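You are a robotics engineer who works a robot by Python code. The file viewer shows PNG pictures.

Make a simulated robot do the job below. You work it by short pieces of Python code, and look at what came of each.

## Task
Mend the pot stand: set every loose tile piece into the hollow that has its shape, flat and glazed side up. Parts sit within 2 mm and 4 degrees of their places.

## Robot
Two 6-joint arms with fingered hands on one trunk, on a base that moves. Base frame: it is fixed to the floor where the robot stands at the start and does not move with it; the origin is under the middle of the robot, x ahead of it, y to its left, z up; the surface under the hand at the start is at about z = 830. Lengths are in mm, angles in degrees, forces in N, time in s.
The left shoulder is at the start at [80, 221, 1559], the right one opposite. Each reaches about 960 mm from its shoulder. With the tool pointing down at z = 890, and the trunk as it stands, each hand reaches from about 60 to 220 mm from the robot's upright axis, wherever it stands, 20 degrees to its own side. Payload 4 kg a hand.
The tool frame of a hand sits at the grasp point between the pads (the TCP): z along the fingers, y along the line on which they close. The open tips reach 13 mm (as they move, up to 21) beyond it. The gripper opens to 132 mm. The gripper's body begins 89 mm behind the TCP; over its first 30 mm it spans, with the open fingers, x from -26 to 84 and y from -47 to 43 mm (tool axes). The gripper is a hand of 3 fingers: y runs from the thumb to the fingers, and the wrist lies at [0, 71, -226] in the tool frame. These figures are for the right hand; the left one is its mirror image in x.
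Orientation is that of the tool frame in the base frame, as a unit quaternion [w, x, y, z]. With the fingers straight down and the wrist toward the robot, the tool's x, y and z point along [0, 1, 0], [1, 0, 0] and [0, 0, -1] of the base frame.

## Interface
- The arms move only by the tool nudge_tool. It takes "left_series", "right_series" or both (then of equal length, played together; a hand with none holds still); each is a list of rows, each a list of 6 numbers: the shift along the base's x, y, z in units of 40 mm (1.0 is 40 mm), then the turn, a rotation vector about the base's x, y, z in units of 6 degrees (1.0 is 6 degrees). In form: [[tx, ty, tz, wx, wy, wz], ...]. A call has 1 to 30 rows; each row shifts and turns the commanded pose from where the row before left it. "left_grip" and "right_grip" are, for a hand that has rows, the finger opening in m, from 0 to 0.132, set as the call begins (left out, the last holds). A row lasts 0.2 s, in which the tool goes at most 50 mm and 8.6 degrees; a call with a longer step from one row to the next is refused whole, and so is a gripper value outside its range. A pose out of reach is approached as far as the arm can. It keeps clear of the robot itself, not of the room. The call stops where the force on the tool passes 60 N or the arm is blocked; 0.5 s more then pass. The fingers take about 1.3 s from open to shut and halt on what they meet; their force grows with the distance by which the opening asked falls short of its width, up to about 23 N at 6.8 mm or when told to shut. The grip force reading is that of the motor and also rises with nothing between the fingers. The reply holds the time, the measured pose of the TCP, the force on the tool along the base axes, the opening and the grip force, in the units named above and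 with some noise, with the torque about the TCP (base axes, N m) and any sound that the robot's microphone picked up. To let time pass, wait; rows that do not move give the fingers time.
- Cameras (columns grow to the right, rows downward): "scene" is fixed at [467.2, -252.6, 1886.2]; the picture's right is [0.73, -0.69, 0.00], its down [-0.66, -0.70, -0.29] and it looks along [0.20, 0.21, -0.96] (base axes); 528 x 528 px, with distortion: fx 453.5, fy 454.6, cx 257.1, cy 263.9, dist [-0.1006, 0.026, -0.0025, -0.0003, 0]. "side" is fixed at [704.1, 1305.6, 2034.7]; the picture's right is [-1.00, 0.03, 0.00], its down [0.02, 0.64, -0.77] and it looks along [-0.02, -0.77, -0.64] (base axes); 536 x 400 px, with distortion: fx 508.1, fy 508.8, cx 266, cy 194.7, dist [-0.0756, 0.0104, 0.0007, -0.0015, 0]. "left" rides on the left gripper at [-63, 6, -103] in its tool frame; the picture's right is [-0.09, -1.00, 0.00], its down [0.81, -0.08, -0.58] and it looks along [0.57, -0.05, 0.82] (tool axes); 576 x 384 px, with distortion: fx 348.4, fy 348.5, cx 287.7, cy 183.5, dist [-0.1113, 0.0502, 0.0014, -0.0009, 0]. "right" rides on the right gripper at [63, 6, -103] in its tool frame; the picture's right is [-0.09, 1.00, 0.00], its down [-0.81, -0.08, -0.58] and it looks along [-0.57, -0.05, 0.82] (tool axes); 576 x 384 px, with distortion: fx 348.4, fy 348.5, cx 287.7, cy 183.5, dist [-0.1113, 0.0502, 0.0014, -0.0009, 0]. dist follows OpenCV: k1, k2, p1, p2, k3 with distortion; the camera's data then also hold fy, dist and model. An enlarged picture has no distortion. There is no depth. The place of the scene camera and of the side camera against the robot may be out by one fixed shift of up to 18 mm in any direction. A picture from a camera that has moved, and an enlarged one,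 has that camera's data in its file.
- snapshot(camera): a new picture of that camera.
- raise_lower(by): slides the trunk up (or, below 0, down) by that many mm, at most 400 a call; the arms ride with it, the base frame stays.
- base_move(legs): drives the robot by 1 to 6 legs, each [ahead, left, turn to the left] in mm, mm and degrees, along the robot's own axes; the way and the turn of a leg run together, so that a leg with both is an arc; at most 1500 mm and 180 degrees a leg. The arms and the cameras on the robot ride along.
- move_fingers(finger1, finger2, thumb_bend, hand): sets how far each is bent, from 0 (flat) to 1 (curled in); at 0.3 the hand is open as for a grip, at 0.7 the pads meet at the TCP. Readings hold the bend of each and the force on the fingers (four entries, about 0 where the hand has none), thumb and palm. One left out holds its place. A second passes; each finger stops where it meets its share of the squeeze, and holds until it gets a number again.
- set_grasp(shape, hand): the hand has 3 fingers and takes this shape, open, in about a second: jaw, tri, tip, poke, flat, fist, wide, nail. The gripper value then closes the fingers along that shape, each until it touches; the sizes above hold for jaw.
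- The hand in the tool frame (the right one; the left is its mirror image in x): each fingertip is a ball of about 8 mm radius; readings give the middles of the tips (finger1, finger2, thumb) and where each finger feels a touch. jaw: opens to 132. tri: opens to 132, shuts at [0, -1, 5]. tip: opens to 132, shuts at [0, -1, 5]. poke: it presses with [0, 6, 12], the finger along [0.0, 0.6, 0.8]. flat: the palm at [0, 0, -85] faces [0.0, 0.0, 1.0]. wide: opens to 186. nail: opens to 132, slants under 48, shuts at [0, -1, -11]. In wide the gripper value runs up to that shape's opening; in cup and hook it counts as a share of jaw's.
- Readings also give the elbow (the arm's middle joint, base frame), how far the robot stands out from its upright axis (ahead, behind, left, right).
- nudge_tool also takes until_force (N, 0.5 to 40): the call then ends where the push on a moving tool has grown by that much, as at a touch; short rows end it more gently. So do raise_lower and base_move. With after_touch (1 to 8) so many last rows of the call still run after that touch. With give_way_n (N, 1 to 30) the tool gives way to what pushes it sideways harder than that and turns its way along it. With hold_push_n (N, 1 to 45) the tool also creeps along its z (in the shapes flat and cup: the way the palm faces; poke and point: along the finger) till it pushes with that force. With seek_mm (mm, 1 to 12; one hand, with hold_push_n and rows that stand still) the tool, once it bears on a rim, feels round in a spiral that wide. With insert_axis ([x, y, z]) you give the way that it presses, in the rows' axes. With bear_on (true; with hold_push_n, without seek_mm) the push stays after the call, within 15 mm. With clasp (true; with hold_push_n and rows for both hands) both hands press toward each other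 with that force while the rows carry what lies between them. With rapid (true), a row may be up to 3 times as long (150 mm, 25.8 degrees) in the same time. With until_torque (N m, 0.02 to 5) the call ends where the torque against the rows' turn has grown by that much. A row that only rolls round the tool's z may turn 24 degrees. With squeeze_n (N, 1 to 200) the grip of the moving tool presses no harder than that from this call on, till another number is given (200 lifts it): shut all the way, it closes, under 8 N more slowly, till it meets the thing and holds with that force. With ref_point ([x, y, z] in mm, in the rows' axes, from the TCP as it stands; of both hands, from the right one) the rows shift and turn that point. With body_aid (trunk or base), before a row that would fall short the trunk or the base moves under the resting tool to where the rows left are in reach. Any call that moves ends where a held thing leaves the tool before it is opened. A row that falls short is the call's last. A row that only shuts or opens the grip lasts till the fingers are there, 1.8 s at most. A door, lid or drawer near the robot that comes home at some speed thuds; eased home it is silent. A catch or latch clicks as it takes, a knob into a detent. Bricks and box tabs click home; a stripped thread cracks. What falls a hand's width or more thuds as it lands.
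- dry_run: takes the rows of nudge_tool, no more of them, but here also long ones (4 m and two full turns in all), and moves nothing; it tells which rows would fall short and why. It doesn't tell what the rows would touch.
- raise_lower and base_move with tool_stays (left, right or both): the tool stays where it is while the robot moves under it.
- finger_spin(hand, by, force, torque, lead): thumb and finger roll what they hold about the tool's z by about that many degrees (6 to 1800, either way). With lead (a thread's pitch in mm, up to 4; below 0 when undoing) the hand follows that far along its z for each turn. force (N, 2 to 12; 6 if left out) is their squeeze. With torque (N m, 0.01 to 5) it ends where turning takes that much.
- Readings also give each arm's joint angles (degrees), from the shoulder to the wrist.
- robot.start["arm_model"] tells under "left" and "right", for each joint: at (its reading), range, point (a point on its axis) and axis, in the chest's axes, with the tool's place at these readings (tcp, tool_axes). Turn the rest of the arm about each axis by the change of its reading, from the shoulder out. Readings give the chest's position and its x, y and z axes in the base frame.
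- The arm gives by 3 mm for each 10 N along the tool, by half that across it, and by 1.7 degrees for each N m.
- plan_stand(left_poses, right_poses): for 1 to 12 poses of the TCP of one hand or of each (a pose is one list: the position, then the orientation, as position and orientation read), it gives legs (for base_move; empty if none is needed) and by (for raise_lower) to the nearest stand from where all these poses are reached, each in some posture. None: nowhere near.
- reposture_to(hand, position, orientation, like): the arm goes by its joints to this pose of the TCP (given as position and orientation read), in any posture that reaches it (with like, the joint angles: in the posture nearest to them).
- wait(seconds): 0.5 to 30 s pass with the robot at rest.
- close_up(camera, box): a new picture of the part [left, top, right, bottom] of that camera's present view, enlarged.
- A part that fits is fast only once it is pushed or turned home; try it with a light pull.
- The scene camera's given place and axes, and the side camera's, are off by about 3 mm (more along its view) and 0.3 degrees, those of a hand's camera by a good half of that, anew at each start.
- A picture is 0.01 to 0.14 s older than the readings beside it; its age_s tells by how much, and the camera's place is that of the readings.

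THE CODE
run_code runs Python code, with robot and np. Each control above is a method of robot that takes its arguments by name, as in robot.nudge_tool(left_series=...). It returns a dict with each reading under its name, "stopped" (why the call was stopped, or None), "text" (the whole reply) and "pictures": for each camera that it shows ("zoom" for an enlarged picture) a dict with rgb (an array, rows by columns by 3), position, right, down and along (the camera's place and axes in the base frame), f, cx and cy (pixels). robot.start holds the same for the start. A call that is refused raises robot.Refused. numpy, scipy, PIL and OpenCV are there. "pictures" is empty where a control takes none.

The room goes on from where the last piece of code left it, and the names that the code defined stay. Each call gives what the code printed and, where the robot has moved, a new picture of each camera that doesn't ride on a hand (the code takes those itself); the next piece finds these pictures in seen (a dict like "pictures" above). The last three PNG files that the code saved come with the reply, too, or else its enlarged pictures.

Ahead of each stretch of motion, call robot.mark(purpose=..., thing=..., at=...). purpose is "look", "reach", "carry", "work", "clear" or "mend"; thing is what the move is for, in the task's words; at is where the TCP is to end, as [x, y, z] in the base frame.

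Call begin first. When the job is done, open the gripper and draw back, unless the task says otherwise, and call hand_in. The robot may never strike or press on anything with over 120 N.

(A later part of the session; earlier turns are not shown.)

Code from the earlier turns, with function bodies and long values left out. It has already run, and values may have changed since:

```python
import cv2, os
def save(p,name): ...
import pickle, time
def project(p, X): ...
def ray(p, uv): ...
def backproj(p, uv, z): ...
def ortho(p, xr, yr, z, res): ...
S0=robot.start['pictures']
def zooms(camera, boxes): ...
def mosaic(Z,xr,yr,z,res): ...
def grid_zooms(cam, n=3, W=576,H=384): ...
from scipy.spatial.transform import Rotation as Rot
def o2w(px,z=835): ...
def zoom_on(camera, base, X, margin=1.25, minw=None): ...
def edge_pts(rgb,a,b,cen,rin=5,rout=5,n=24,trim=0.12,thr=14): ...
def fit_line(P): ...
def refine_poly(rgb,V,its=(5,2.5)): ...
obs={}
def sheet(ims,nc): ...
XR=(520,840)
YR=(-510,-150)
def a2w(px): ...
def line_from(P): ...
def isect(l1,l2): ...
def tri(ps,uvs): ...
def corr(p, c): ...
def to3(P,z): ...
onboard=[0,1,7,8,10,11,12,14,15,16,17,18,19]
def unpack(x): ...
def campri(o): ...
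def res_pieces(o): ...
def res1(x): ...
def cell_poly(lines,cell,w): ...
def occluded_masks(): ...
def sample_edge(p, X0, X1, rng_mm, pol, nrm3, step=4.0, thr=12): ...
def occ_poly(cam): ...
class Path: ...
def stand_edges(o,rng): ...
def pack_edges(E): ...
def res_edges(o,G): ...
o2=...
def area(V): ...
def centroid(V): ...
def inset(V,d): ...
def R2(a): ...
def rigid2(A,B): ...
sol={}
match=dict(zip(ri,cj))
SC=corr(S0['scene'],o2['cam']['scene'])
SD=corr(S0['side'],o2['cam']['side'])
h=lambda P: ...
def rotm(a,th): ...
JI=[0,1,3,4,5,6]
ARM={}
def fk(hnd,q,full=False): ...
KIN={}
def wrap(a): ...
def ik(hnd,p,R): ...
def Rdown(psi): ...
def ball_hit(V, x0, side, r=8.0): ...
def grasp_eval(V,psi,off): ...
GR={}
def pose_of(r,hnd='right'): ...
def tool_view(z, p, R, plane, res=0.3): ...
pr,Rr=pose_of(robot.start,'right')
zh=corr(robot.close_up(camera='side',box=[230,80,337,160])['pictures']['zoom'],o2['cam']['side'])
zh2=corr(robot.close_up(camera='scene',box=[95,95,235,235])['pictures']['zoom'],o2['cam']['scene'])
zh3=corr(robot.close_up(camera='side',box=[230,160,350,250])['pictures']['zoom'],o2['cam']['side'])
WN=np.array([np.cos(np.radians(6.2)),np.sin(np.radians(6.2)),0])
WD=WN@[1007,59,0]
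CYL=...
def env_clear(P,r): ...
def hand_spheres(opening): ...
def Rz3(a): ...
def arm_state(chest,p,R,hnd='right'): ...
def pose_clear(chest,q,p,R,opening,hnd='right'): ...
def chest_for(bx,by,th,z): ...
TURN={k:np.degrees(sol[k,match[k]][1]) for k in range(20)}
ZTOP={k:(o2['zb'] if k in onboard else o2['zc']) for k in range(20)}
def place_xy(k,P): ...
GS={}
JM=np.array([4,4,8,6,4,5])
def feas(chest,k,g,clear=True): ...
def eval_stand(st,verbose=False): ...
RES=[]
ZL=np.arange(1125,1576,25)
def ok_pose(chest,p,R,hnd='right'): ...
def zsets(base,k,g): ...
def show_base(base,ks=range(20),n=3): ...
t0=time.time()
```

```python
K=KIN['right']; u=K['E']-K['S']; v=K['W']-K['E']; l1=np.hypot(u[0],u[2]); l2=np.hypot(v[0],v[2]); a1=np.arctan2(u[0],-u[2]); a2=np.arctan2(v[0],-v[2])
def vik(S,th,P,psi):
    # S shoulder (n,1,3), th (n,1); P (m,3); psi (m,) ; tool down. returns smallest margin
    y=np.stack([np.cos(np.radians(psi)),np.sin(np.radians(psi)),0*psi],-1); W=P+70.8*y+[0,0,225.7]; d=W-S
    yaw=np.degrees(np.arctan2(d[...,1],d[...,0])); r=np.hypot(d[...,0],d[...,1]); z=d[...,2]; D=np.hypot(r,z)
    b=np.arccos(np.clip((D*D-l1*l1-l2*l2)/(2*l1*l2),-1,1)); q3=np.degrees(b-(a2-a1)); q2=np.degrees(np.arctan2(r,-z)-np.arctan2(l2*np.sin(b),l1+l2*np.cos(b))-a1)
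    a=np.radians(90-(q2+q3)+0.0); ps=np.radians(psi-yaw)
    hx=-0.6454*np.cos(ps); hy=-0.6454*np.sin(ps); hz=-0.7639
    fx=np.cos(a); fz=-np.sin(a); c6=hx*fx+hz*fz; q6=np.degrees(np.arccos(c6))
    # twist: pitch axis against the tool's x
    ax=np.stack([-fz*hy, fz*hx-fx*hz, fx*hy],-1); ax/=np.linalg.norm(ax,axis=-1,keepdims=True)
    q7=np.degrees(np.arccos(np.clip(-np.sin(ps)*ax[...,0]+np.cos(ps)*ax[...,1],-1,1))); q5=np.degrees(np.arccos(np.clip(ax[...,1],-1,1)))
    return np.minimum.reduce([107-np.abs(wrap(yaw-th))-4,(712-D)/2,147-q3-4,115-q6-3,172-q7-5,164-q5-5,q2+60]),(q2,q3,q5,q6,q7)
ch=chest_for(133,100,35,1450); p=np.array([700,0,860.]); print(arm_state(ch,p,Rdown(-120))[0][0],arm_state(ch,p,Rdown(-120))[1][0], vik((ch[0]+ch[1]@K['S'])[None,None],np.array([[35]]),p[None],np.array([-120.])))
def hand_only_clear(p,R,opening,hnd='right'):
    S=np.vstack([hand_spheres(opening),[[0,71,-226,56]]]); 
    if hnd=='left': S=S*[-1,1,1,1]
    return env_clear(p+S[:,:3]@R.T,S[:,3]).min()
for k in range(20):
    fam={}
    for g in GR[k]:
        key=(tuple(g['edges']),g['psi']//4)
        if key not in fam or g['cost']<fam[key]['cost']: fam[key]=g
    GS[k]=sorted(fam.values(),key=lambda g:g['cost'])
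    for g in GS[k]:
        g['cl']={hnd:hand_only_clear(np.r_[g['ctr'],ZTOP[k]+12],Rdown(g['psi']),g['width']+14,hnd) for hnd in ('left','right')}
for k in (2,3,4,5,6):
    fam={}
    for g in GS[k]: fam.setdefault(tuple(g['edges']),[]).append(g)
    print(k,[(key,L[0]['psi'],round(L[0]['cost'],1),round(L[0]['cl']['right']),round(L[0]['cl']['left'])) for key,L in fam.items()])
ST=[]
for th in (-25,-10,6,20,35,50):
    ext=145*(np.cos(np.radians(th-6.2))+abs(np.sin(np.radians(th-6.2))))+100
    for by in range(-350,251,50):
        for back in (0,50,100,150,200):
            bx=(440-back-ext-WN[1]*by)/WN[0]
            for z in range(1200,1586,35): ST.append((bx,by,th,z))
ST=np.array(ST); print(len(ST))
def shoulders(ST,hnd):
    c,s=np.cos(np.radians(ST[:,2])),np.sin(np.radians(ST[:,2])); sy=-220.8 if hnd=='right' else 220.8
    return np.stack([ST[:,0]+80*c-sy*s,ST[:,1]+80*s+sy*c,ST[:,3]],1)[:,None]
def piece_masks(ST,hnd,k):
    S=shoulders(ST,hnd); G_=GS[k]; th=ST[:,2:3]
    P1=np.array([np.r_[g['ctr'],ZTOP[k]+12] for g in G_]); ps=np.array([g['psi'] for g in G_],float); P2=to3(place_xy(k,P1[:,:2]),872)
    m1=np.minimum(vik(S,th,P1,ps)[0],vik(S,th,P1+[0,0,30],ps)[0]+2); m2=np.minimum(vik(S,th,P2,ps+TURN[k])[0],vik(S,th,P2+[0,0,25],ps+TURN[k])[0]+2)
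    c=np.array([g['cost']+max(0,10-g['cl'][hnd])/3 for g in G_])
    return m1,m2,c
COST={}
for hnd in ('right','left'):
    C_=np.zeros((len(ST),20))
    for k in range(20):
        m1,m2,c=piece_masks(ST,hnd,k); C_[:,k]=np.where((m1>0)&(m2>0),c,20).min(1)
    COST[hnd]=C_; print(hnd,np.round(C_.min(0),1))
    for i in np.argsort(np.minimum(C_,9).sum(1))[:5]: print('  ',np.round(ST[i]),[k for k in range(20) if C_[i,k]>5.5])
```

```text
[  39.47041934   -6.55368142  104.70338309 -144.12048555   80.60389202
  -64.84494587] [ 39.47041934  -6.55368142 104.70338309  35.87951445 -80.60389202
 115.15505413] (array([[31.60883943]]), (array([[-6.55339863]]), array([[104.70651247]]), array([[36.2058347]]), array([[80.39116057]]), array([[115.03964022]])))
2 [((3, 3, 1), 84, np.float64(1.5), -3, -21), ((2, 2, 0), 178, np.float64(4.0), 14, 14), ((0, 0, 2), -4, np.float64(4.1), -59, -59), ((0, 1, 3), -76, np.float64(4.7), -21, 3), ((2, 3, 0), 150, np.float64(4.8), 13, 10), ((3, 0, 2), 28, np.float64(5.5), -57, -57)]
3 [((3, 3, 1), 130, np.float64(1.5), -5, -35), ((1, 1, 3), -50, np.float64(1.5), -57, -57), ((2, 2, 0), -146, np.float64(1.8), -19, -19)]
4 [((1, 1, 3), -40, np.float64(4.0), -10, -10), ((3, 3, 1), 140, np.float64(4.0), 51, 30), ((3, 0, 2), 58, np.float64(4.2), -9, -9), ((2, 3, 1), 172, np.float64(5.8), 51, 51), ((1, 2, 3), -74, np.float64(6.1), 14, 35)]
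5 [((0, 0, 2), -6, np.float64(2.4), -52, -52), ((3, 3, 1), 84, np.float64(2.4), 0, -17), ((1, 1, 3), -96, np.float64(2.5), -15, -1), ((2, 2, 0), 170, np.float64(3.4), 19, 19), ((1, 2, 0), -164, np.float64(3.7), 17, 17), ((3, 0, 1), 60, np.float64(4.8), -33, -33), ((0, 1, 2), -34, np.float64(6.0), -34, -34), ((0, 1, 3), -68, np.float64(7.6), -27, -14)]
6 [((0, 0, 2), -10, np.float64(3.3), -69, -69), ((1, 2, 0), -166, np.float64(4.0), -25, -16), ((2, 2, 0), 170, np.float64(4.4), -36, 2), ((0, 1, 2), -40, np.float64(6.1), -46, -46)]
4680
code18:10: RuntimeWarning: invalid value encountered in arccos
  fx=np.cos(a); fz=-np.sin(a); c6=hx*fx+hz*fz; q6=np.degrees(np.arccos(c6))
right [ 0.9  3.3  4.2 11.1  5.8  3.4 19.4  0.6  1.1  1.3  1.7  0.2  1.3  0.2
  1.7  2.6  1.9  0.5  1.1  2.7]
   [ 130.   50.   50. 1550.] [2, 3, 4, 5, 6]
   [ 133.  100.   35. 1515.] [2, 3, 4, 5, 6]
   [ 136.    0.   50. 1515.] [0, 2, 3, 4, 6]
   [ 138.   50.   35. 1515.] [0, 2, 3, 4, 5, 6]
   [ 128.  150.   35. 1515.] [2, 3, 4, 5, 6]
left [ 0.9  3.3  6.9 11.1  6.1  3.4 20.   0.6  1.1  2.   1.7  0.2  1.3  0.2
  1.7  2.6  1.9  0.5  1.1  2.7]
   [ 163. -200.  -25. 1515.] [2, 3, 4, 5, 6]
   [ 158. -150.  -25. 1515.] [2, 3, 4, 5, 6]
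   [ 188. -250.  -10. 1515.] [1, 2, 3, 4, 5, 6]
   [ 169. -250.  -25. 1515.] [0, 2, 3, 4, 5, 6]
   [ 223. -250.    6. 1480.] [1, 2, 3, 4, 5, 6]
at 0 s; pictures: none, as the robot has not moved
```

```python
za=robot.close_up(camera='scene',box=[0,20,180,300])['pictures']['zoom']; save(cv2.resize(za['rgb'],None,fx=2,fy=2,interpolation=cv2.INTER_CUBIC),'a.png')
zb=robot.close_up(camera='side',box=[300,224,536,400])['pictures']['zoom']; save(cv2.resize(zb['rgb'],None,fx=2,fy=2,interpolation=cv2.INTER_CUBIC),'b.png')
for z in (0,400,830,1200,1500,1800): print(z,np.round(backproj(SD,[[420,354],[536,343]],z)).tolist(),np.round(backproj(SC,[[62,242],[0,288]],z)).tolist())
for th in (-10,6,20,35,50):
    idx=np.where(ST[:,2]==th)[0]; C_=COST['right'][idx]; near=[k for k in range(20) if k not in (2,3,4,5,6)]
    for i in np.argsort(np.minimum(C_[:,near],9).sum(1))[:2]: print(np.round(ST[idx[i]]),np.round(np.minimum(C_[i,near],9).sum(),1),np.round(C_[i],1).tolist())
print(robot.dry_run(right_series=[[0,0,0,0,0,1]]*3)['text'])
```

```text
0 [[-28.0, 23.0, 0.0], [-599.0, -11.0, -0.0]] [[304.0, 836.0, 0.0], [-28.0, 859.0, 0.0]]
400 [[118.0, 277.0, 400.0], [-340.0, 249.0, 400.0]] [[340.0, 603.0, 400.0], [78.0, 621.0, 400.0]]
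830 [[274.0, 549.0, 830.0], [-62.0, 528.0, 830.0]] [[378.0, 353.0, 830.0], [193.0, 366.0, 830.0]]
1200 [[409.0, 783.0, 1200.0], [177.0, 769.0, 1200.0]] [[411.0, 138.0, 1200.0], [292.0, 146.0, 1200.0]]
1500 [[519.0, 972.0, 1500.0], [371.0, 964.0, 1500.0]] [[437.0, -37.0, 1500.0], [372.0, -32.0, 1500.0]]
1800 [[628.0, 1162.0, 1800.0], [565.0, 1159.0, 1800.0]] [[464.0, -211.0, 1800.0], [452.0, -210.0, 1800.0]]
[ 145.  150.  -10. 1410.] 61.5 [20.0, 20.0, 20.0, 20.0, 20.0, 20.0, 20.0, 5.1, 3.0, 4.1, 1.7, 0.2, 2.9, 0.2, 3.1, 3.5, 4.2, 6.9, 3.6, 4.9]
[ 145.  150.  -10. 1445.] 65.3 [20.0, 20.0, 20.0, 20.0, 20.0, 20.0, 20.0, 8.1, 3.0, 20.0, 1.7, 0.2, 1.3, 0.2, 3.1, 3.5, 4.2, 0.5, 3.6, 20.0]
[ 174.  200.    6. 1480.] 36.0 [4.0, 5.7, 20.0, 20.0, 20.0, 20.0, 20.0, 0.6, 1.1, 2.7, 1.7, 0.2, 2.9, 0.2, 3.1, 3.5, 2.3, 2.1, 1.1, 4.9]
[ 174.  200.    6. 1515.] 39.4 [20.0, 20.0, 20.0, 20.0, 20.0, 20.0, 20.0, 1.0, 1.1, 2.0, 1.7, 0.2, 1.3, 0.2, 3.1, 3.5, 2.3, 0.5, 1.1, 3.6]
[ 149.  150.   20. 1515.] 35.2 [3.5, 20.0, 20.0, 20.0, 20.0, 20.0, 20.0, 0.6, 1.1, 2.7, 1.7, 0.2, 1.3, 0.2, 3.1, 2.9, 3.8, 0.5, 1.1, 3.6]
[ 149.  150.   20. 1480.] 38.4 [3.5, 4.8, 20.0, 20.0, 20.0, 20.0, 20.0, 0.6, 1.1, 2.7, 1.7, 0.2, 4.7, 0.2, 3.1, 3.5, 3.8, 2.1, 1.6, 4.9]
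[ 133.  100.   35. 1515.] 32.0 [3.5, 4.8, 20.0, 20.0, 20.0, 20.0, 20.0, 0.6, 1.1, 2.0, 1.7, 0.2, 2.9, 0.2, 3.1, 2.9, 3.8, 0.5, 1.1, 3.6]
[ 138.   50.   35. 1515.] 34.1 [7.3, 4.2, 20.0, 20.0, 20.0, 20.0, 20.0, 0.6, 1.1, 4.1, 1.7, 0.2, 1.3, 0.2, 3.1, 2.9, 2.3, 0.5, 1.1, 3.6]
[ 130.   50.   50. 1550.] 31.8 [0.9, 5.3, 20.0, 20.0, 20.0, 20.0, 20.0, 0.6, 1.1, 2.0, 3.0, 0.2, 3.1, 0.2, 3.1, 3.5, 3.8, 0.5, 1.1, 3.6]
[ 130.   50.   50. 1515.] 34.2 [3.5, 4.2, 20.0, 20.0, 20.0, 20.0, 20.0, 0.6, 1.1, 2.0, 3.0, 0.2, 3.9, 0.2, 3.1, 3.5, 3.8, 0.5, 1.1, 3.6]
every row is in reach
right fingertips at the last pose, as now bent (base frame): [[665.0, -187.0, 939.0], [672.0, -209.0, 939.0], [527.0, -244.0, 940.0]]
at 0 s; pictures: scene, side, a.png, b.png
```

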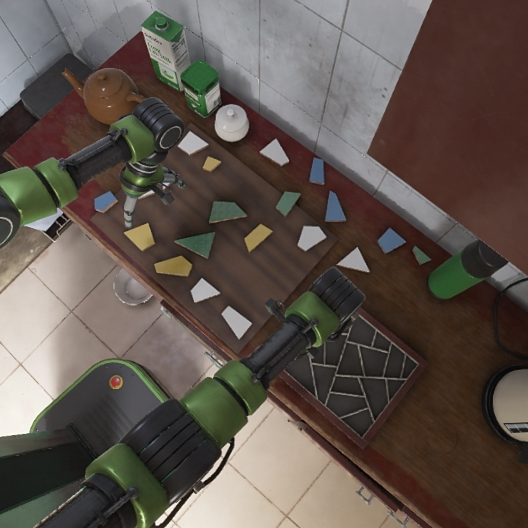

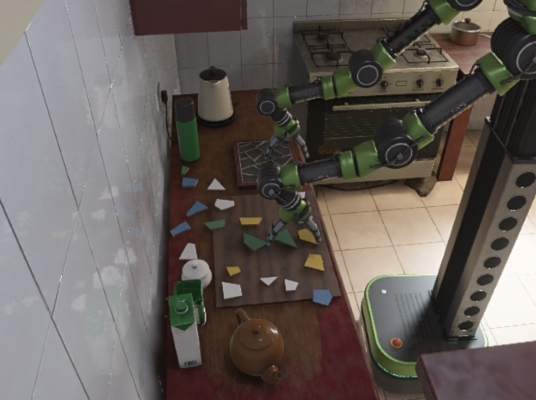

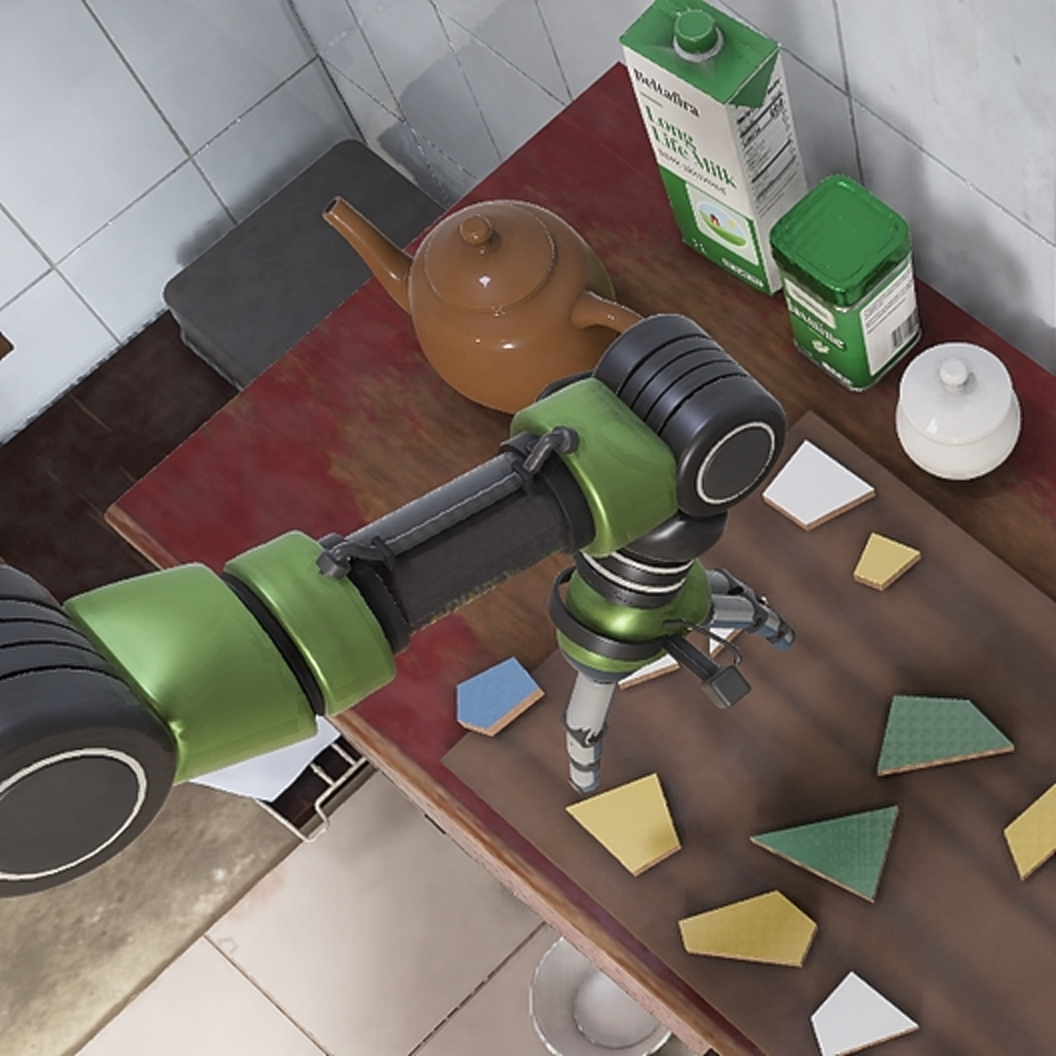

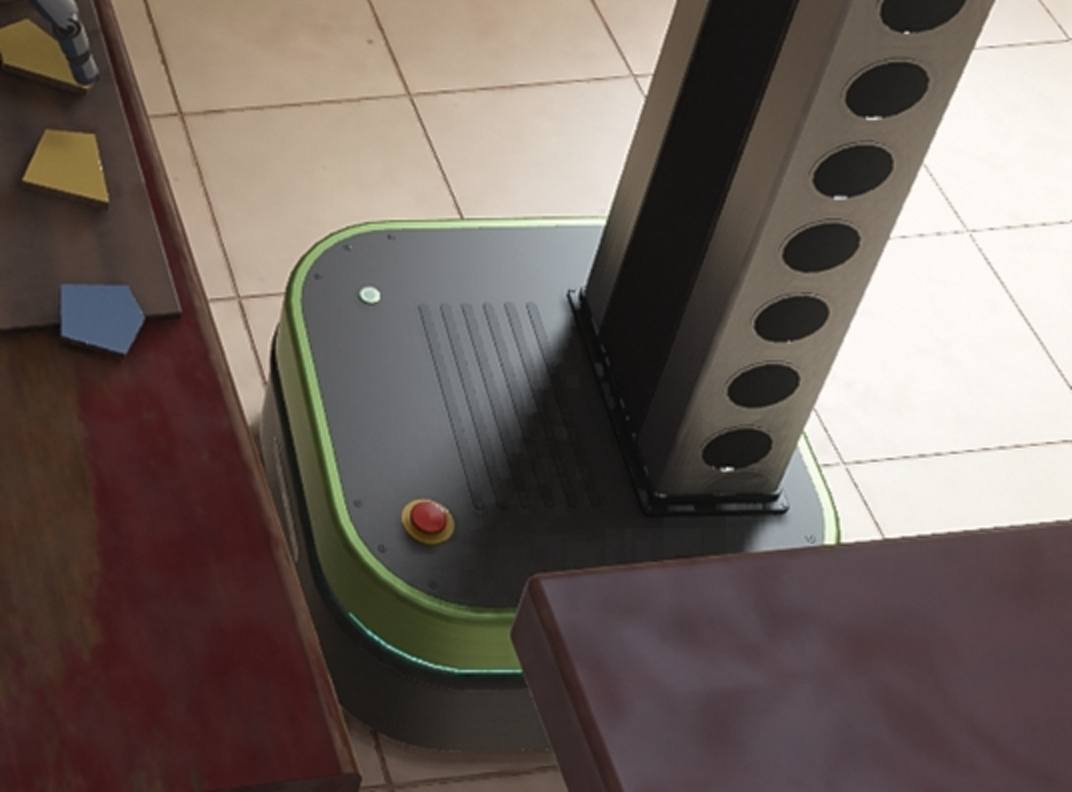

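```python
zl=robot.close_up(camera='left',box=[380,200,576,384])['pictures']['zoom']
im=cv2.resize(zl['rgb'],None,fx=2,fy=2,interpolation=cv2.INTER_CUBIC)
im=np.clip(255*(im/255.)**0.7,0,255).astype(np.uint8)
for z in (600,700,750,800,830,900):
    X=backproj(SD,[[420,354],[536,343]],z); uv=project(zl,[X[0],X[0]*0.6+X[1]*0.4])*2
    cv2.line(im,tuple(int(v) for v in uv[0]),tuple(int(v) for v in uv[1]),(255,255,0),1); cv2.putText(im,str(z),tuple(int(v) for v in uv[0]),0,0.6,(255,255,0),1)
save(im,'a.png')
```

```text
at 0 s; pictures: a.png
```

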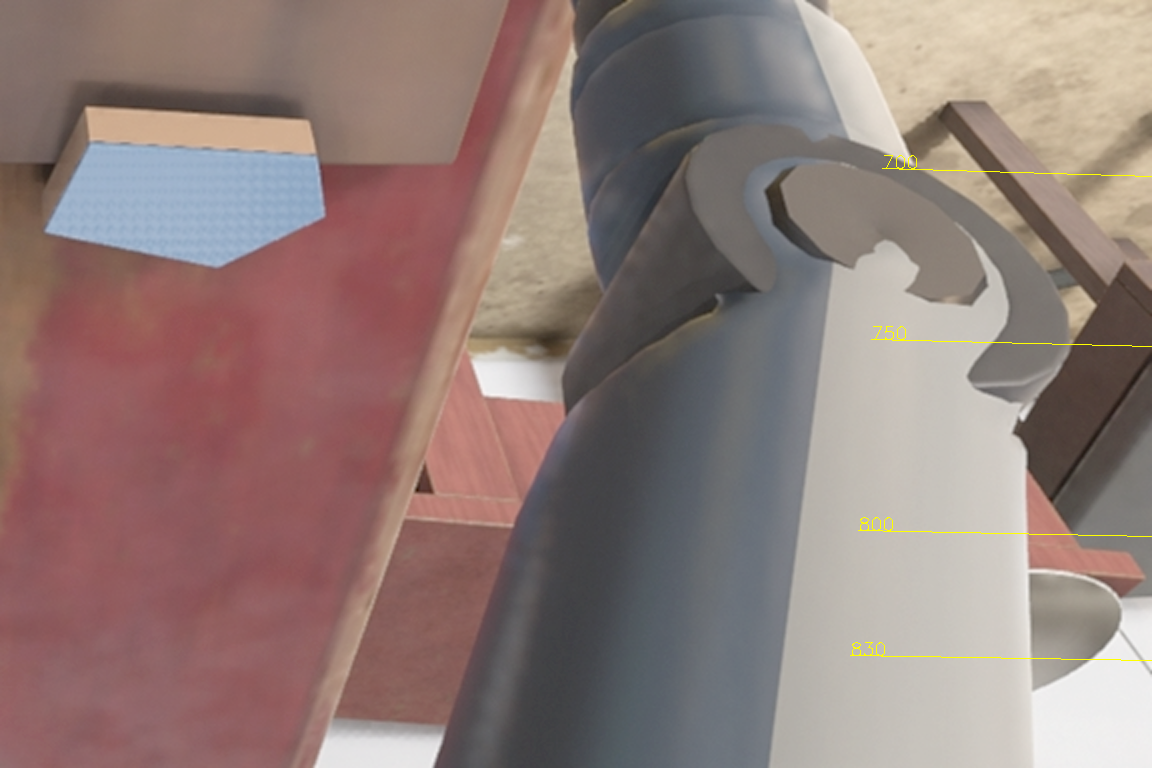

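```python
ZL=np.arange(1250,1581,10)
def hand_only_clear2(p,R,opening):
    # allows a lean of up to 3 degrees off the wall
    Rl=rotm(np.cross([0,0,1.],-WN),np.radians(3))@R
    return max(hand_only_clear(p,R,opening),hand_only_clear(p,Rl,opening)-2)
for k in range(20):
    for g in GS[k]: g['cl']['right']=hand_only_clear2(np.r_[g['ctr'],ZTOP[k]+12],Rdown(g['psi']),g['width']+14)
def base_table(base):
    S_=np.array([[*base,z] for z in ZL],float); out={}
    for k in range(20):
        if k==6: continue
        m1,m2,c=piece_masks(S_,'right',k); out[k]=(m1>0,m2>0,c)
    return out
def best_for(T,k,z0=None):
    A,B,c=T[k]; best=(30,None,None,None)
    for j in np.argsort(c):
        if c[j]>best[0]: break
        za_,zb_=ZL[A[:,j]],ZL[B[:,j]]
        if len(za_)==0 or len(zb_)==0: continue
        d=np.abs(za_[:,None]-zb_[None])/60+(za_[:,None]!=zb_[None])*1.0
        if z0 is not None: d=d+(np.abs(za_[:,None]-z0)>0)*0.4+np.abs(za_[:,None]-z0)/300
        i1,i2=np.unravel_index(d.argmin(),d.shape); cc=c[j]+d.min()
        if cc<best[0]: best=(cc,GS[k][j],za_[i1],zb_[i2])
    return best
RES=[]; t0=time.time()
import warnings; warnings.filterwarnings('ignore')
for th in (20,28,35,42,50):
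    ext=145*(np.cos(np.radians(th-6.2))+abs(np.sin(np.radians(th-6.2))))+100
    for by in range(50,226,25):
        bx=(435-ext-WN[1]*by)/WN[0]; T=base_table((bx,by,th))
        for z0 in (1490,1510,1530):
            cs=[best_for(T,k,z0 if k not in (2,3,4,5) else None)[0] for k in T]; RES.append((round(sum(cs),1),round(bx),by,th,z0,[k for k,c in zip(T,cs) if c>7]))
print(time.time()-t0)
for r_ in sorted(RES)[:10]: print(r_)
_,bx,by,th,z0,_=sorted(RES)[0]; T=base_table((bx,by,th))
for k in T:
    c,g,z1,z2=best_for(T,k,z0 if k not in (2,3,4,5) else None)
    if g: print(k,'c %.1f'%c,g['edges'],'psi',g['psi'],'off',g['off'],'fric %.0f'%g['fric'],np.round(g['ang']),'w %.0f mg %.1f cl %.0f'%(g['width'],g['margin'],g['cl']['right']),z1,z2)
```

```text
3.294698476791382
(np.float64(47.4), 128, 100, 35, 1530, [3])
(np.float64(47.6), 134, 125, 28, 1510, [3])
(np.float64(47.6), 134, 125, 28, 1530, [3])
(np.float64(47.8), 128, 100, 35, 1510, [3])
(np.float64(47.9), 122, 100, 42, 1530, [3])
(np.float64(47.9), 128, 50, 42, 1530, [3])
(np.float64(48.0), 125, 75, 42, 1530, [3])
(np.float64(48.0), 131, 150, 28, 1530, [3])
(np.float64(48.5), 128, 50, 42, 1510, [3])
(np.float64(48.6), 128, 175, 28, 1490, [3])
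0 c 1.3 [2, 2, 0] psi -172 off -3.0 fric 1 [1. 1. 0.] w 53 mg 7.4 cl 16 1520 1520
1 c 3.9 [3, 0, 1] psi 80 off -3.0 fric 11 [ 36. -58. -11.] w 27 mg 6.6 cl 21 1470 1470
2 c 2.0 [3, 3, 1] psi 88 off 0.0 fric 10 [ 1.  1. 10.] w 69 mg 9.4 cl 11 1310 1310
3 c 11.1 [2, 2, 0] psi -140 off -1.0 fric 10 [-7. -7. 10.] w 67 mg 6.9 cl -15 1430 1430
4 c 6.1 [1, 2, 3] psi -74 off -10.0 fric 19 [ 48. -58. -19.] w 45 mg 7.0 cl 18 1340 1340
5 c 2.4 [3, 3, 1] psi 84 off 0.0 fric 9 [8. 8. 9.] w 45 mg 8.0 cl 10 1280 1280
7 c 0.6 [3, 3, 1] psi 106 off 0.0 fric 3 [1. 1. 3.] w 35 mg 9.2 cl 112 1530 1530
8 c 1.1 [4, 0, 2] psi 80 off -2.0 fric 3 [ 38. -36.   0.] w 47 mg 8.5 cl 125 1530 1530
9 c 2.0 [1, 2, 0] psi 154 off -4.0 fric 5 [ 59. -68.  -5.] w 52 mg 8.7 cl 124 1530 1530
10 c 1.7 [1, 2, 3] psi -56 off 2.0 fric 6 [ 55. -66.  -3.] w 75 mg 9.5 cl 105 1530 1530
11 c 0.2 [1, 1, 3] psi -90 off 0.0 fric 1 [-0. -0. -1.] w 33 mg 24.8 cl 192 1530 1530
12 c 1.3 [1, 2, 0] psi 126 off 3.0 fric 3 [ 72. -67.   3.] w 73 mg 12.0 cl 232 1530 1530
13 c 0.2 [2, 3, 0] psi 176 off 0.0 fric 1 [ 27. -27.  -1.] w 52 mg 9.4 cl 148 1530 1530
14 c 3.1 [1, 1, 3] psi -102 off 3.0 fric 9 [3. 3. 9.] w 58 mg 5.9 cl 231 1530 1530
15 c 2.9 [0, 1, 3] psi -36 off -1.0 fric 10 [ 42. -28. -10.] w 81 mg 7.8 cl 269 1530 1530
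16 c 2.5 [3, 0, 1] psi 58 off -1.0 fric 8 [ 39. -51.  -8.] w 41 mg 7.3 cl 301 1580 1580
17 c 0.5 [1, 1, 3] psi -84 off 0.0 fric 2 [2. 2. 1.] w 68 mg 8.5 cl 305 1530 1530
18 c 1.1 [2, 0, 1] psi 94 off -2.0 fric 3 [ 45. -51.  -2.] w 22 mg 8.1 cl 93 1530 1530
19 c 3.6 [0, 0, 2] psi -10 off 0.0 fric 13 [13. 13. 13.] w 35 mg 6.9 cl 89 1530 1530
at 0 s; pictures: none, as the robot has not moved
```

```python
import random
BASE=(128,100,35)
def pt_poly_dist(P,V): return -cv2.pointPolygonTest(V.astype(np.float32),(float(P[0]),float(P[1])),True)
GOAL={k:inset(sol[k,match[k]][4],1.5) for k in range(20)}
def build_options(base,ks):
    T=base_table(base); OPT={}
    for k in ks:
        A,B,c=T[k]; L=[]
        for j in np.argsort(c):
            if c[j]>c[(A.any(0)&B.any(0))].min()+3.0: break
            if not(A[:,j].any() and B[:,j].any()): continue
            g=GS[k][j]; tp=place_xy(k,g['tips'])
            blk={m for m in range(20) if m!=k and min(pt_poly_dist(t,GOAL[m]) for t in tp)<6.0}
            S=shoulders(np.array([[*base,1500.]]),'right')[0,0]
            def phi(p,psi):
                W=p+70.8*np.array([np.cos(np.radians(psi)),np.sin(np.radians(psi))]); return wrap(psi-np.degrees(np.arctan2(W[1]-S[1],W[0]-S[0])))
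            L.append(dict(g=g,c=c[j],A=A[:,j],B=B[:,j],blk=blk,f1=phi(g['ctr'],g['psi']),f2=phi(place_xy(k,g['ctr']),g['psi']+TURN[k])))
        OPT[k]=L
    return OPT
ks=[k for k in range(20) if k not in (3,6)]
OPT=build_options(BASE,ks); print({k:len(v) for k,v in OPT.items()})
DZ=(ZL[:,None]!=ZL[None])*1.0+np.abs(ZL[:,None]-ZL[None])/150
def seq_cost(order,ch,z0,f0,done0=(),detail=False):
    tot=0; done=set(done0); f=f0; V=np.where(ZL==z0,0,1e3); hist=[]
    for k in order:
        o_=OPT[k][ch[k]]; tot+=o_['c']+(2.5 if o_['blk']&done else 0)+(abs(o_['f1']-f)+abs(o_['f2']-o_['f1']))/200; f=o_['f2']; done.add(k)
        for m in (o_['A'],o_['B']):
            M_=V[:,None]+DZ; hist.append(M_.argmin(0)); V=np.where(m,M_.min(0),1e3)
    if detail:
        i=V.argmin(); zs=[]
        for hh in hist[::-1]: zs.append(ZL[i]); i=hh[i]
        return tot+V.min(),zs[::-1]
    return tot+V.min()
def anneal(order,z0,f0,done0=(),N=25000,fixed=0,seed=0):
    rnd=random.Random(seed); order=list(order); ch={k:0 for k in order}; cur=seq_cost(order,ch,z0,f0,done0); best=(cur,list(order),dict(ch))
    for it in range(N):
        Tm=1.2*(1-it/N)+0.03; o_=list(order); c_=dict(ch)
        if rnd.random()<0.5 and len(o_)>fixed+1:
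            x_=o_.pop(rnd.randrange(fixed,len(o_))); o_.insert(rnd.randrange(fixed,len(o_)+1),x_)
        else:
            k=rnd.choice(o_); c_[k]=rnd.randrange(len(OPT[k]))
        cc=seq_cost(o_,c_,z0,f0,done0)
        if cc<cur or rnd.random()<np.exp((cur-cc)/Tm): order,ch,cur=o_,c_,cc
        if cur<best[0]: best=(cur,list(order),dict(ch))
    return best
def show_plan(best,z0,f0,done0=()):
    c,order,ch=best; _,zs=seq_cost(order,ch,z0,f0,done0,True); done=set(done0); print('cost',round(c,1))
    for i,k in enumerate(order):
        o_=OPT[k][ch[k]]; g=o_['g']; print(k,g['edges'],'psi',g['psi'],'off',g['off'],'fric %.0f w %.0f c %.1f'%(g['fric'],g['width'],o_['c']),'phi %.0f->%.0f'%(o_['f1'],o_['f2']),'trunk',zs[2*i],zs[2*i+1],'over',sorted(o_['blk']),'BLOCKED' if o_['blk']&done else ''); done.add(k)
t0=time.time(); best=anneal([11]+[k for k in ks if k!=11],1530,0,N=30000,fixed=1); print(time.time()-t0); show_plan(best,1530,0)
```

```text
{0: 6, 1: 14, 2: 9, 4: 6, 5: 8, 7: 13, 8: 15, 9: 12, 10: 12, 11: 6, 12: 10, 13: 12, 14: 11, 15: 11, 16: 8, 17: 9, 18: 10, 19: 12}
20.16158676147461
cost 74.4
11 [1, 1, 3] psi -90 off 0.0 fric 1 w 33 c 0.2 phi -89->157 trunk 1530 1530 over [6, 14] 
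7 [3, 3, 1] psi 106 off 0.0 fric 3 w 35 c 0.6 phi 90->78 trunk 1530 1530 over [2, 15] 
16 [3, 0, 1] psi 60 off -2.0 fric 8 w 41 c 2.1 phi 37->-59 trunk 1570 1570 over [15] 
15 [0, 1, 3] psi -36 off -1.0 fric 10 w 81 c 2.9 phi -56->-163 trunk 1570 1570 over [4, 10] 
14 [1, 1, 3] psi -102 off 3.0 fric 9 w 58 c 3.1 phi -145->-92 trunk 1570 1570 over [1, 10] 
10 [1, 2, 3] psi -56 off 2.0 fric 6 w 75 c 1.7 phi -69->-84 trunk 1570 1570 over [14, 16] BLOCKED
19 [0, 0, 2] psi -10 off 0.0 fric 13 w 35 c 3.6 phi -53->105 trunk 1570 1570 over [12] 
13 [2, 3, 0] psi 176 off 0.0 fric 1 w 52 c 0.2 phi 104->89 trunk 1570 1570 over [9, 12] 
12 [1, 2, 0] psi 126 off 3.0 fric 3 w 73 c 1.3 phi 87->-56 trunk 1570 1570 over [4, 13] BLOCKED
17 [1, 1, 3] psi -84 off 0.0 fric 2 w 68 c 0.5 phi -57->67 trunk 1570 1570 over [4, 8, 9] 
9 [2, 0, 1] psi 36 off -1.0 fric 4 w 45 c 1.3 phi 46->62 trunk 1440 1520 over [3, 5] 
18 [2, 0, 1] psi 94 off -2.0 fric 3 w 22 c 1.1 phi 46->134 trunk 1520 1520 over [10, 11] BLOCKED
0 [2, 2, 0] psi -172 off -3.0 fric 1 w 53 c 0.9 phi 146->-27 trunk 1520 1520 over [1, 8] 
2 [3, 3, 1] psi 88 off 0.0 fric 10 w 69 c 2.0 phi 65->-91 trunk 1330 1330 over [0, 7] BLOCKED
4 [1, 2, 3] psi -74 off -10.0 fric 19 w 45 c 6.1 phi -65->132 trunk 1340 1340 over [3, 7, 12] BLOCKED
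5 [3, 3, 1] psi 84 off 0.0 fric 9 w 45 c 2.4 phi 93->100 trunk 1340 1340 over [8] 
8 [4, 0, 2] psi 80 off -2.0 fric 3 w 47 c 1.1 phi 75->-66 trunk 1460 1460 over [0, 5, 17] BLOCKED
1 [3, 0, 1] psi 80 off -3.0 fric 11 w 27 c 3.3 phi 44->-146 trunk 1460 1460 over [0, 14] BLOCKED
at 0 s; pictures: none, as the robot has not moved
```

```python
STATE={'r':robot.start}
def upd(r):
    if 'right_position' in r: STATE['r']=r
    return r
def chest_now():
    r=STATE['r']; A=np.array(r['chest axes']).T; u,s,vt=np.linalg.svd(A); return np.array(r['chest position'],float),u@vt
def q_now(hnd='right'): return np.array(STATE['r'][hnd+'_joint angles'])[JI]
def rows_from(poses,p0,R0):
    rows=[]
    for p,R in poses:
        rows.append(list(np.r_[(p-p0)/40,np.degrees(Rot.from_matrix(R@R0.T).as_rotvec())/6])); p0,R0=p,R
    return [[float(v) for v in r] for r in rows]
def resample(dense,vmax=46.,wmax=8.2,ramp=(0.45,0.8),tail=(0.75,0.4),nmin=1):
    # dense: list of (p,R); returns poses for rows with eased start and end
    P=np.array([d[0] for d in dense]); Rs=Rot.from_matrix(np.array([d[1] for d in dense]))
    dp=np.linalg.norm(np.diff(P,axis=0),axis=1); dr=np.degrees((Rs[1:]*Rs[:-1].inv()).magnitude())
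    vm=np.broadcast_to(vmax,(len(P),))[1:]
    s=np.r_[0,np.cumsum(np.maximum(dp/vm,dr/wmax)+1e-9)]; tot=s[-1]
    for n in range(nmin,200):
        w=np.ones(n)
        for i,v in enumerate(ramp):
            if i<n: w[i]=min(w[i],v)
        for i,v in enumerate(tail[::-1]):
            if i<n: w[n-1-i]=min(w[n-1-i],v)
        if w.sum()>=tot: break
    sk=np.clip(np.cumsum(w)/w.sum()*tot,0,tot)
    from scipy.spatial.transform import Slerp
    Rk=Slerp(s,Rs)(sk).as_matrix(); Pk=np.stack([np.interp(sk,s,P[:,i]) for i in range(3)],1)
    return list(zip(Pk,Rk))
def yaw_of(R): return np.degrees(np.arctan2(R[1,1],R[0,1]))
def pick_sol(chest,p,R,hnd='right'):
    for q,m in arm_state(chest,p,R,hnd):
        if q[4]<0: return q,m
    return None,None
def sstep(t): t=np.clip(t,0,1); return t*t*(3-2*t)
def arc_path(p0,R0,p1,R1,ztop,chest=None,lead=0.12,trail=0.10,n=120,j6=109.,up0=None,bulge=None):
    # up, across and down in one curve; the yaw goes the way the wrist allows; the hand leans where the wrist would hit its stop
    chest=chest or chest_now(); S=chest[0]+chest[1]@K['S']
    def phi(p,R):
        W=p+R@K['wt']; return wrap(yaw_of(R)-np.degrees(np.arctan2(W[1]-S[1],W[0]-S[0]))), np.degrees(np.arctan2(W[1]-S[1],W[0]-S[0]))
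    f0,y0=phi(p0,R0); f1,y1=phi(p1,R1); dpsi=(f1-f0)+wrap(y1-y0); ps0=yaw_of(R0)
    e0=Rot.from_matrix(Rdown(ps0).T@R0).as_rotvec(); e1=Rot.from_matrix(Rdown(ps0+dpsi).T@R1).as_rotvec()
    out=[]
    for t in np.linspace(0,1,n):
        s=sstep((t-lead*0.4)/(1-lead*0.4-trail*0.4)); sr=sstep((t-lead*0.6)/(1-lead*0.6-trail*0.6))
        xy=p0[:2]+(p1[:2]-p0[:2])*s
        if bulge is not None: xy=xy+np.array(bulge)*np.sin(np.pi*s)
        z=ztop-(ztop-p0[2])*(1-min(t/0.3,1))**2.5-(ztop-p1[2])*(1-min((1-t)/0.3,1))**2.5
        p=np.r_[xy,z]; R=Rdown(ps0+dpsi*sr)@Rot.from_rotvec(e0*(1-sr)+e1*sr).as_matrix()
        if 0<t<1:
            lim=j6+(114.5-j6)*max(1-t/0.12,1-(1-t)/0.12,0)
            for it in range(6):
                q,m=pick_sol(chest,p,R)
                if q is None or q[4]>=-lim-0.05: break
                q2=q.copy(); q2[4]=-lim; R=chest[1]@fk('right',q2)[1]
        out.append((p,R))
    return out
def check_path(poses,opening,chest=None):
    chest=chest or chest_now(); mm=np.full(6,999.); cl=999; tilt=0; bad=0
    for p,R in poses:
        q,m=pick_sol(chest,p,R)
        if q is None: bad+=1; continue
        mm=np.minimum(mm,m); cl=min(cl,pose_clear(chest,q,p,R,opening)); tilt=max(tilt,np.degrees(np.arccos(min(1,-R[2,2]))))
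    return dict(n=len(poses),unreach=bad,margins=np.round(mm),clear=round(cl,1),tilt=round(tilt,1))
G11=OPT[11][0]['g']; print([(o_['g']['psi'],o_['f1'],o_['f2'],ZL[o_['A']&o_['B']]) for o_ in OPT[11]])
chB=chest_for(*BASE,1559); ch0=chest_now()
pw=np.r_[G11['ctr'],925.]; Rw=Rdown(G11['psi'])
pl_=ch0[0]+chB[1].T@(pw-chB[0]); Rl_=chB[1].T@Rw; print(pl_,yaw_of(Rl_))
p0,R0=pose_of(STATE['r']); dense=arc_path(p0,R0,pl_,Rl_,950,lead=0,trail=0)
posesR=resample(dense); print(check_path(posesR,60))
qL=q_now('left'); qP=np.array([5,10,133,0,-110,0.]); pL,RL=pose_of(STATE['r'],'left')
off=pL-(ch0[0]+ch0[1]@fk('left',qL)[0])
n=len(posesR); w=np.r_[0.45,0.8,np.ones(n-4),0.75,0.4]; sk=np.cumsum(w)/w.sum()
posesL=[(ch0[0]+ch0[1]@fk('left',qL+(qP-qL)*s)[0]+off,ch0[1]@fk('left',qL+(qP-qL)*s)[1]) for s in sk]; print(posesL[-1][0])
rowsR=rows_from(posesR,p0,R0); rowsL=rows_from(posesL,pL,RL)
print(np.max([np.linalg.norm(r[:3])*40 for r in rowsL]),np.max([np.linalg.norm(r[3:])*6 for r in rowsL]))
d=robot.dry_run(left_series=rowsL,right_series=rowsR); print(d['text'])
```

```text
[(-90, np.float64(-88.63308310259922), np.float64(157.07996561717516), array([1340, 1350, 1360, 1370, 1380, 1390, 1400, 1410, 1420, 1430, 1440,
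       1450, 1460, 1470, 1480, 1490, 1500, 1510, 1520, 1530, 1540, 1550,
       1560, 1570, 1580])), (-88, np.float64(-86.64587847167266), np.float64(159.33861531291097), array([1350, 1360, 1370, 1380, 1390, 1400, 1410, 1420, 1430, 1440, 1450,
       1460, 1470, 1480, 1490, 1500, 1510, 1520, 1530, 1540, 1550, 1560,
       1570, 1580])), (-94, np.float64(-92.64337332593077), np.float64(152.57772050658275), array([1320, 1330, 1340, 1350, 1360, 1370, 1380, 1390, 1400, 1410, 1420,
       1430, 1440, 1450, 1460, 1470, 1480, 1490, 1500, 1510, 1520, 1530,
       1540, 1550, 1560, 1570, 1580])), (-84, np.float64(-82.70621182924006), np.float64(163.86878537719042), array([1370, 1380, 1390, 1400, 1410, 1420, 1430, 1440, 1450, 1460, 1470,
       1480, 1490, 1500, 1510, 1520, 1530, 1540, 1550, 1560, 1570, 1580])), (-98, np.float64(-96.70291408172193), np.float64(148.098274533344), array([1300, 1310, 1320, 1330, 1340, 1350, 1360, 1370, 1380, 1390, 1400,
       1410, 1420, 1430, 1440, 1450, 1460, 1470, 1480, 1490, 1500, 1510,
       1520, 1530, 1540, 1550, 1560, 1570, 1580])), (-80, np.float64(-78.81126495155284), np.float64(168.4130439750104), array([1420, 1430, 1440, 1450, 1460, 1470, 1480, 1490, 1500, 1510, 1520,
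       1530, 1540, 1550, 1560, 1570, 1580]))]
[ 453.7980733  -406.53975602  924.8       ] -125.00000000000001
{'n': 20, 'unreach': 0, 'margins': array([ 71.,  71.,  42., 124.,  -1.,  83.]), 'clear': np.float64(203.2), 'tilt': np.float64(22.5)}
[ 614.8728941   266.51478061 1309.93993906]
29.016300897133085 3.9658376846976
every row is in reach
left fingertips at the last pose, as now bent (base frame): [[640.0, 258.0, 1381.0], [638.0, 282.0, 1381.0], [595.0, 266.0, 1239.0]]
right fingertips at the last pose, as now bent (base frame): [[418.0, -474.0, 921.0], [399.0, -460.0, 921.0], [494.0, -345.0, 922.0]]
at 0 s; pictures: scene, side
```

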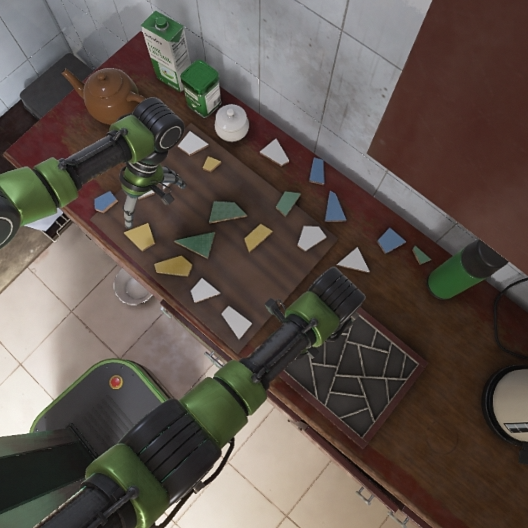

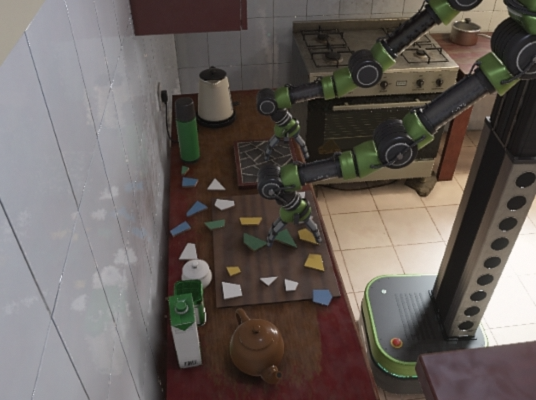

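```python
robot.mark(purpose='reach',thing='yellow trapezoid tile piece',at=[float(v) for v in np.r_[G11['ctr'],860]])
r=upd(robot.nudge_tool(left_series=rowsL,right_series=rowsR,right_grip=0.050)); print(r['text'])
print('target',pl_, r['pictures'].keys())
snapA=robot.snapshot(camera='right'); rA=r
print(snapA.keys(), snapA['text'])
```

```text
t: 5.5
left_position: [612.5, 268.6, 1312.7]
left_orientation: [0.401, 0.545, 0.591, 0.439]
left_force: [-1.0, 0.8, 0.6]
left_wrist_torque: [-0.01, -0.02, 0.04]
left_gripper_width: 132.0
left_finger_force: 0.1
left_shape: jaw
left_bend: [0.3, 0.3, 0.3]
left_finger forces: [0.0, 0.0, 0.0, 0.1, 0.0, 0.1]
left_fingertips: [[-11.7, 72.9, 4.7], [12.2, 73.4, 4.9], [-0.1, -75.0, 4.1]]
left_joint angles: [5.1, 9.9, 0.0, 133.3, -0.2, -110.2, -0.3]
left_elbow: [180.2, 230.3, 1193.3]
right_position: [452.0, -407.0, 924.6]
right_orientation: [-0.024, 0.954, -0.3, 0.005]
right_force: [-0.1, 0.3, -0.9]
right_wrist_torque: [0.04, -0.02, -0.03]
right_gripper_width: 49.9
right_finger_force: 0.0
right_shape: jaw
right_bend: [0.55, 0.55, 0.55]
right_finger forces: [0.1, 0.0, 0.0, 0.0, 0.0, 0.0]
right_fingertips: [[11.9, 33.6, 4.9], [-11.9, 33.0, 5.0], [0.1, -33.6, 4.1]]
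right_joint angles: [38.0, 4.7, 0.0, 85.1, 42.8, -92.0, 87.7]
right_elbow: [134.2, -263.4, 1187.5]
left joints allow a turn about the tool's z of: [170.0, -170.0]
right joints allow a turn about the tool's z of: [70.0, -40.0]
trunk travel left (down, up): [-811.0, 29.0]
robot x, y, heading: [0.6, 0.8, -0.2]
stands out: [650.0, 290.0, 298.0, 541.0]
chest position: [2.9, -0.8, 1558.6]
chest axes: [[1.0, 0.0, -0.002], [0.0, 1.0, 0.0003], [0.002, -0.0003, 1.0]]
target [ 453.7980733  -406.53975602  924.8       ] dict_keys([])
dict_keys(['stopped', 'text', 'taken', 'pictures']) taken
at 6 s; pictures: scene, side
```

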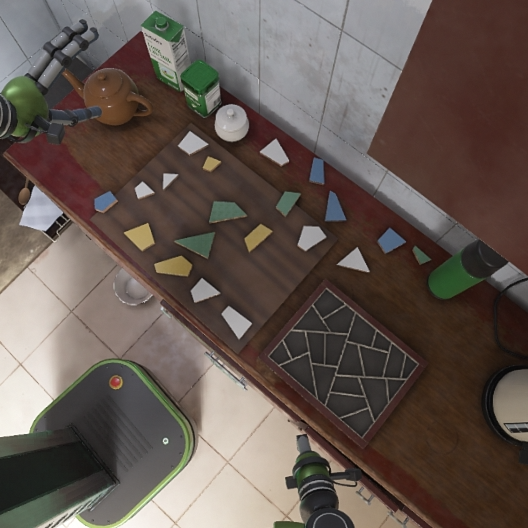

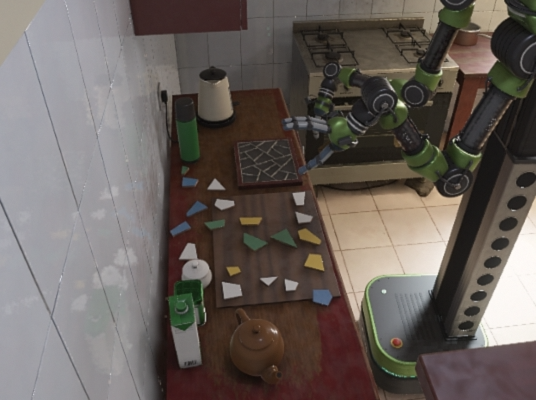

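```python
p,R=pose_of(r); print(np.degrees(Rot.from_matrix(R@Rl_.T).as_rotvec()), p-pl_)
ch=chest_now(); print(pick_sol(ch,pl_,Rl_)[0], q_now()); pf,Rf=fk('right',q_now()); print(ch[0]+ch[1]@pf-p, np.degrees(Rot.from_matrix(ch[1]@Rf@R.T).as_rotvec()))
pp,RR=pose_of(r,'left'); print(pp-posesL[-1][0],np.degrees(Rot.from_matrix(RR@posesL[-1][1].T).as_rotvec()))
for (p_,R_),row in zip(posesR,rowsR): print(np.round(pick_sol(ch0,p_,R_)[0]),np.round(row,2))
pc=snapA['pictures']['right']; print(R.T@(pc['position']-p), R.T@pc['right'],R.T@pc['down'],R.T@pc['along'])
p_,R_=pose_of(robot.start); pc=S0['right']; print(R_.T@(pc['position']-p_), R_.T@pc['right'],R_.T@pc['down'],R_.T@pc['along'])
ZS1=zooms('scene',[[u,v,u+88,v+88] for u,v in ((255,315),(290,275),(335,305),(345,345),(300,345),(320,365),(295,310))])
ZD1=zooms('side',[[u,v,u+89,v+67] for u,v in ((225,130),)])
for k in (18,19):
    X=o2['P'][k]; z=zoom_on('scene',SC,X); obs[('scene',k)]=(z,refine_poly(z['rgb'],project(corr(z,o2['cam']['scene']),X),its=(4,2.5))[0])
for k in (12,15,16,17):
    X=o2['P'][k]; z=zoom_on('side',SD,X); obs[('side',k)]=(z,refine_poly(z['rgb'],project(corr(z,o2['cam']['side']),X),its=(4,2.5))[0])
zb1=robot.close_up(camera='scene',box=[415,225,515,325])['pictures']['zoom']; zb2=robot.close_up(camera='side',box=[140,95,250,178])['pictures']['zoom']
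save(mosaic([corr(z,o2['cam']['scene']) for z in ZS1],XR,YR,o2['zt'],0.3),'a.png')
```

```text
[ 2.4499856  -1.37308535  0.08686634] [-1.7980733  -0.46024398 -0.2       ]
[ 35.81842511   5.22080244  84.59121211  39.92363896 -90.42681043
  89.29382514] [ 38.    4.7  85.1  42.8 -92.   87.7]
[-3.76350344  0.23184155  3.05679547] [-0.03890254 -0.25950121 -0.03847611]
[-2.3728941   2.08521939  2.76006094] [ 0.25496378  0.03740158 -0.17570638]
[   0.   35.   44.   -0. -116.   -0.] [-0.   -0.    0.01 -0.   -0.6   0.  ]
[   0.   29.   56.   -0. -115.   -0.] [-0.   -0.    0.02 -0.   -1.07 -0.02]
[   1.   22.   67.    1. -112.    1.] [-0.04 -0.06  0.06  0.04 -1.29 -0.29]
[   2.   17.   74.    4. -109.    6.] [-0.14 -0.18  0.05  0.2  -0.79 -0.97]
[   4.   16.   76.    8. -109.   12.] [-0.2  -0.25  0.03  0.33 -0.04 -1.29]
[   6.   15.   78.   11. -109.   19.] [-0.2  -0.25  0.01  0.35  0.06 -1.29]
[   8.   14.   79.   15. -109.   25.] [-0.2  -0.26  0.    0.36  0.14 -1.28]
[  10.   13.   80.   19. -109.   31.] [-0.21 -0.26  0.    0.36  0.21 -1.27]
[  12.   13.   81.   22. -109.   37.] [-0.22 -0.27  0.    0.36  0.27 -1.26]
[  14.   12.   81.   26. -109.   43.] [-0.23 -0.28  0.    0.36  0.33 -1.24]
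[  17.   12.   81.   29. -109.   49.] [-0.24 -0.3   0.    0.35  0.37 -1.23]
[  19.   12.   80.   32. -109.   55.] [-0.25 -0.32  0.    0.34  0.43 -1.22]
[  22.   13.   80.   34. -109.   61.] [-0.26 -0.33  0.    0.32  0.48 -1.21]
[  25.   13.   79.   36. -109.   67.] [-0.28 -0.35  0.    0.29  0.53 -1.19]
[  27.   12.   80.   38. -107.   72.] [-0.26 -0.32  0.    0.12  0.22 -1.28]
[  29.   10.   83.   39. -104.   77.] [-0.24 -0.3  -0.   -0.    0.   -1.34]
[  32.    8.   85.   40. -101.   82.] [-0.24 -0.3  -0.02 -0.    0.   -1.34]
[ 34.   6.  87.  40. -97.  86.] [-0.24 -0.3  -0.08 -0.    0.   -1.34]
[ 36.   5.  87.  40. -94.  89.] [-0.18 -0.22 -0.19 -0.    0.   -1.  ]
[ 36.   5.  85.  40. -91.  89.] [-0.07 -0.09 -0.35 -0.    0.   -0.4 ]
[  61.5050267     4.44330505 -104.44079055] [-0.09222539  0.9957915  -0.00100516] [-0.81429622 -0.07600448 -0.57553089] [-0.57305575 -0.05227205  0.81781399]
[  62.13087423    4.73135988 -101.91888295] [-0.09561409  0.99543128 -0.0023414 ] [-0.81376558 -0.0796171  -0.57574134] [-0.57320731 -0.05316305  0.81766482]
at 6 s; pictures: a.png
```

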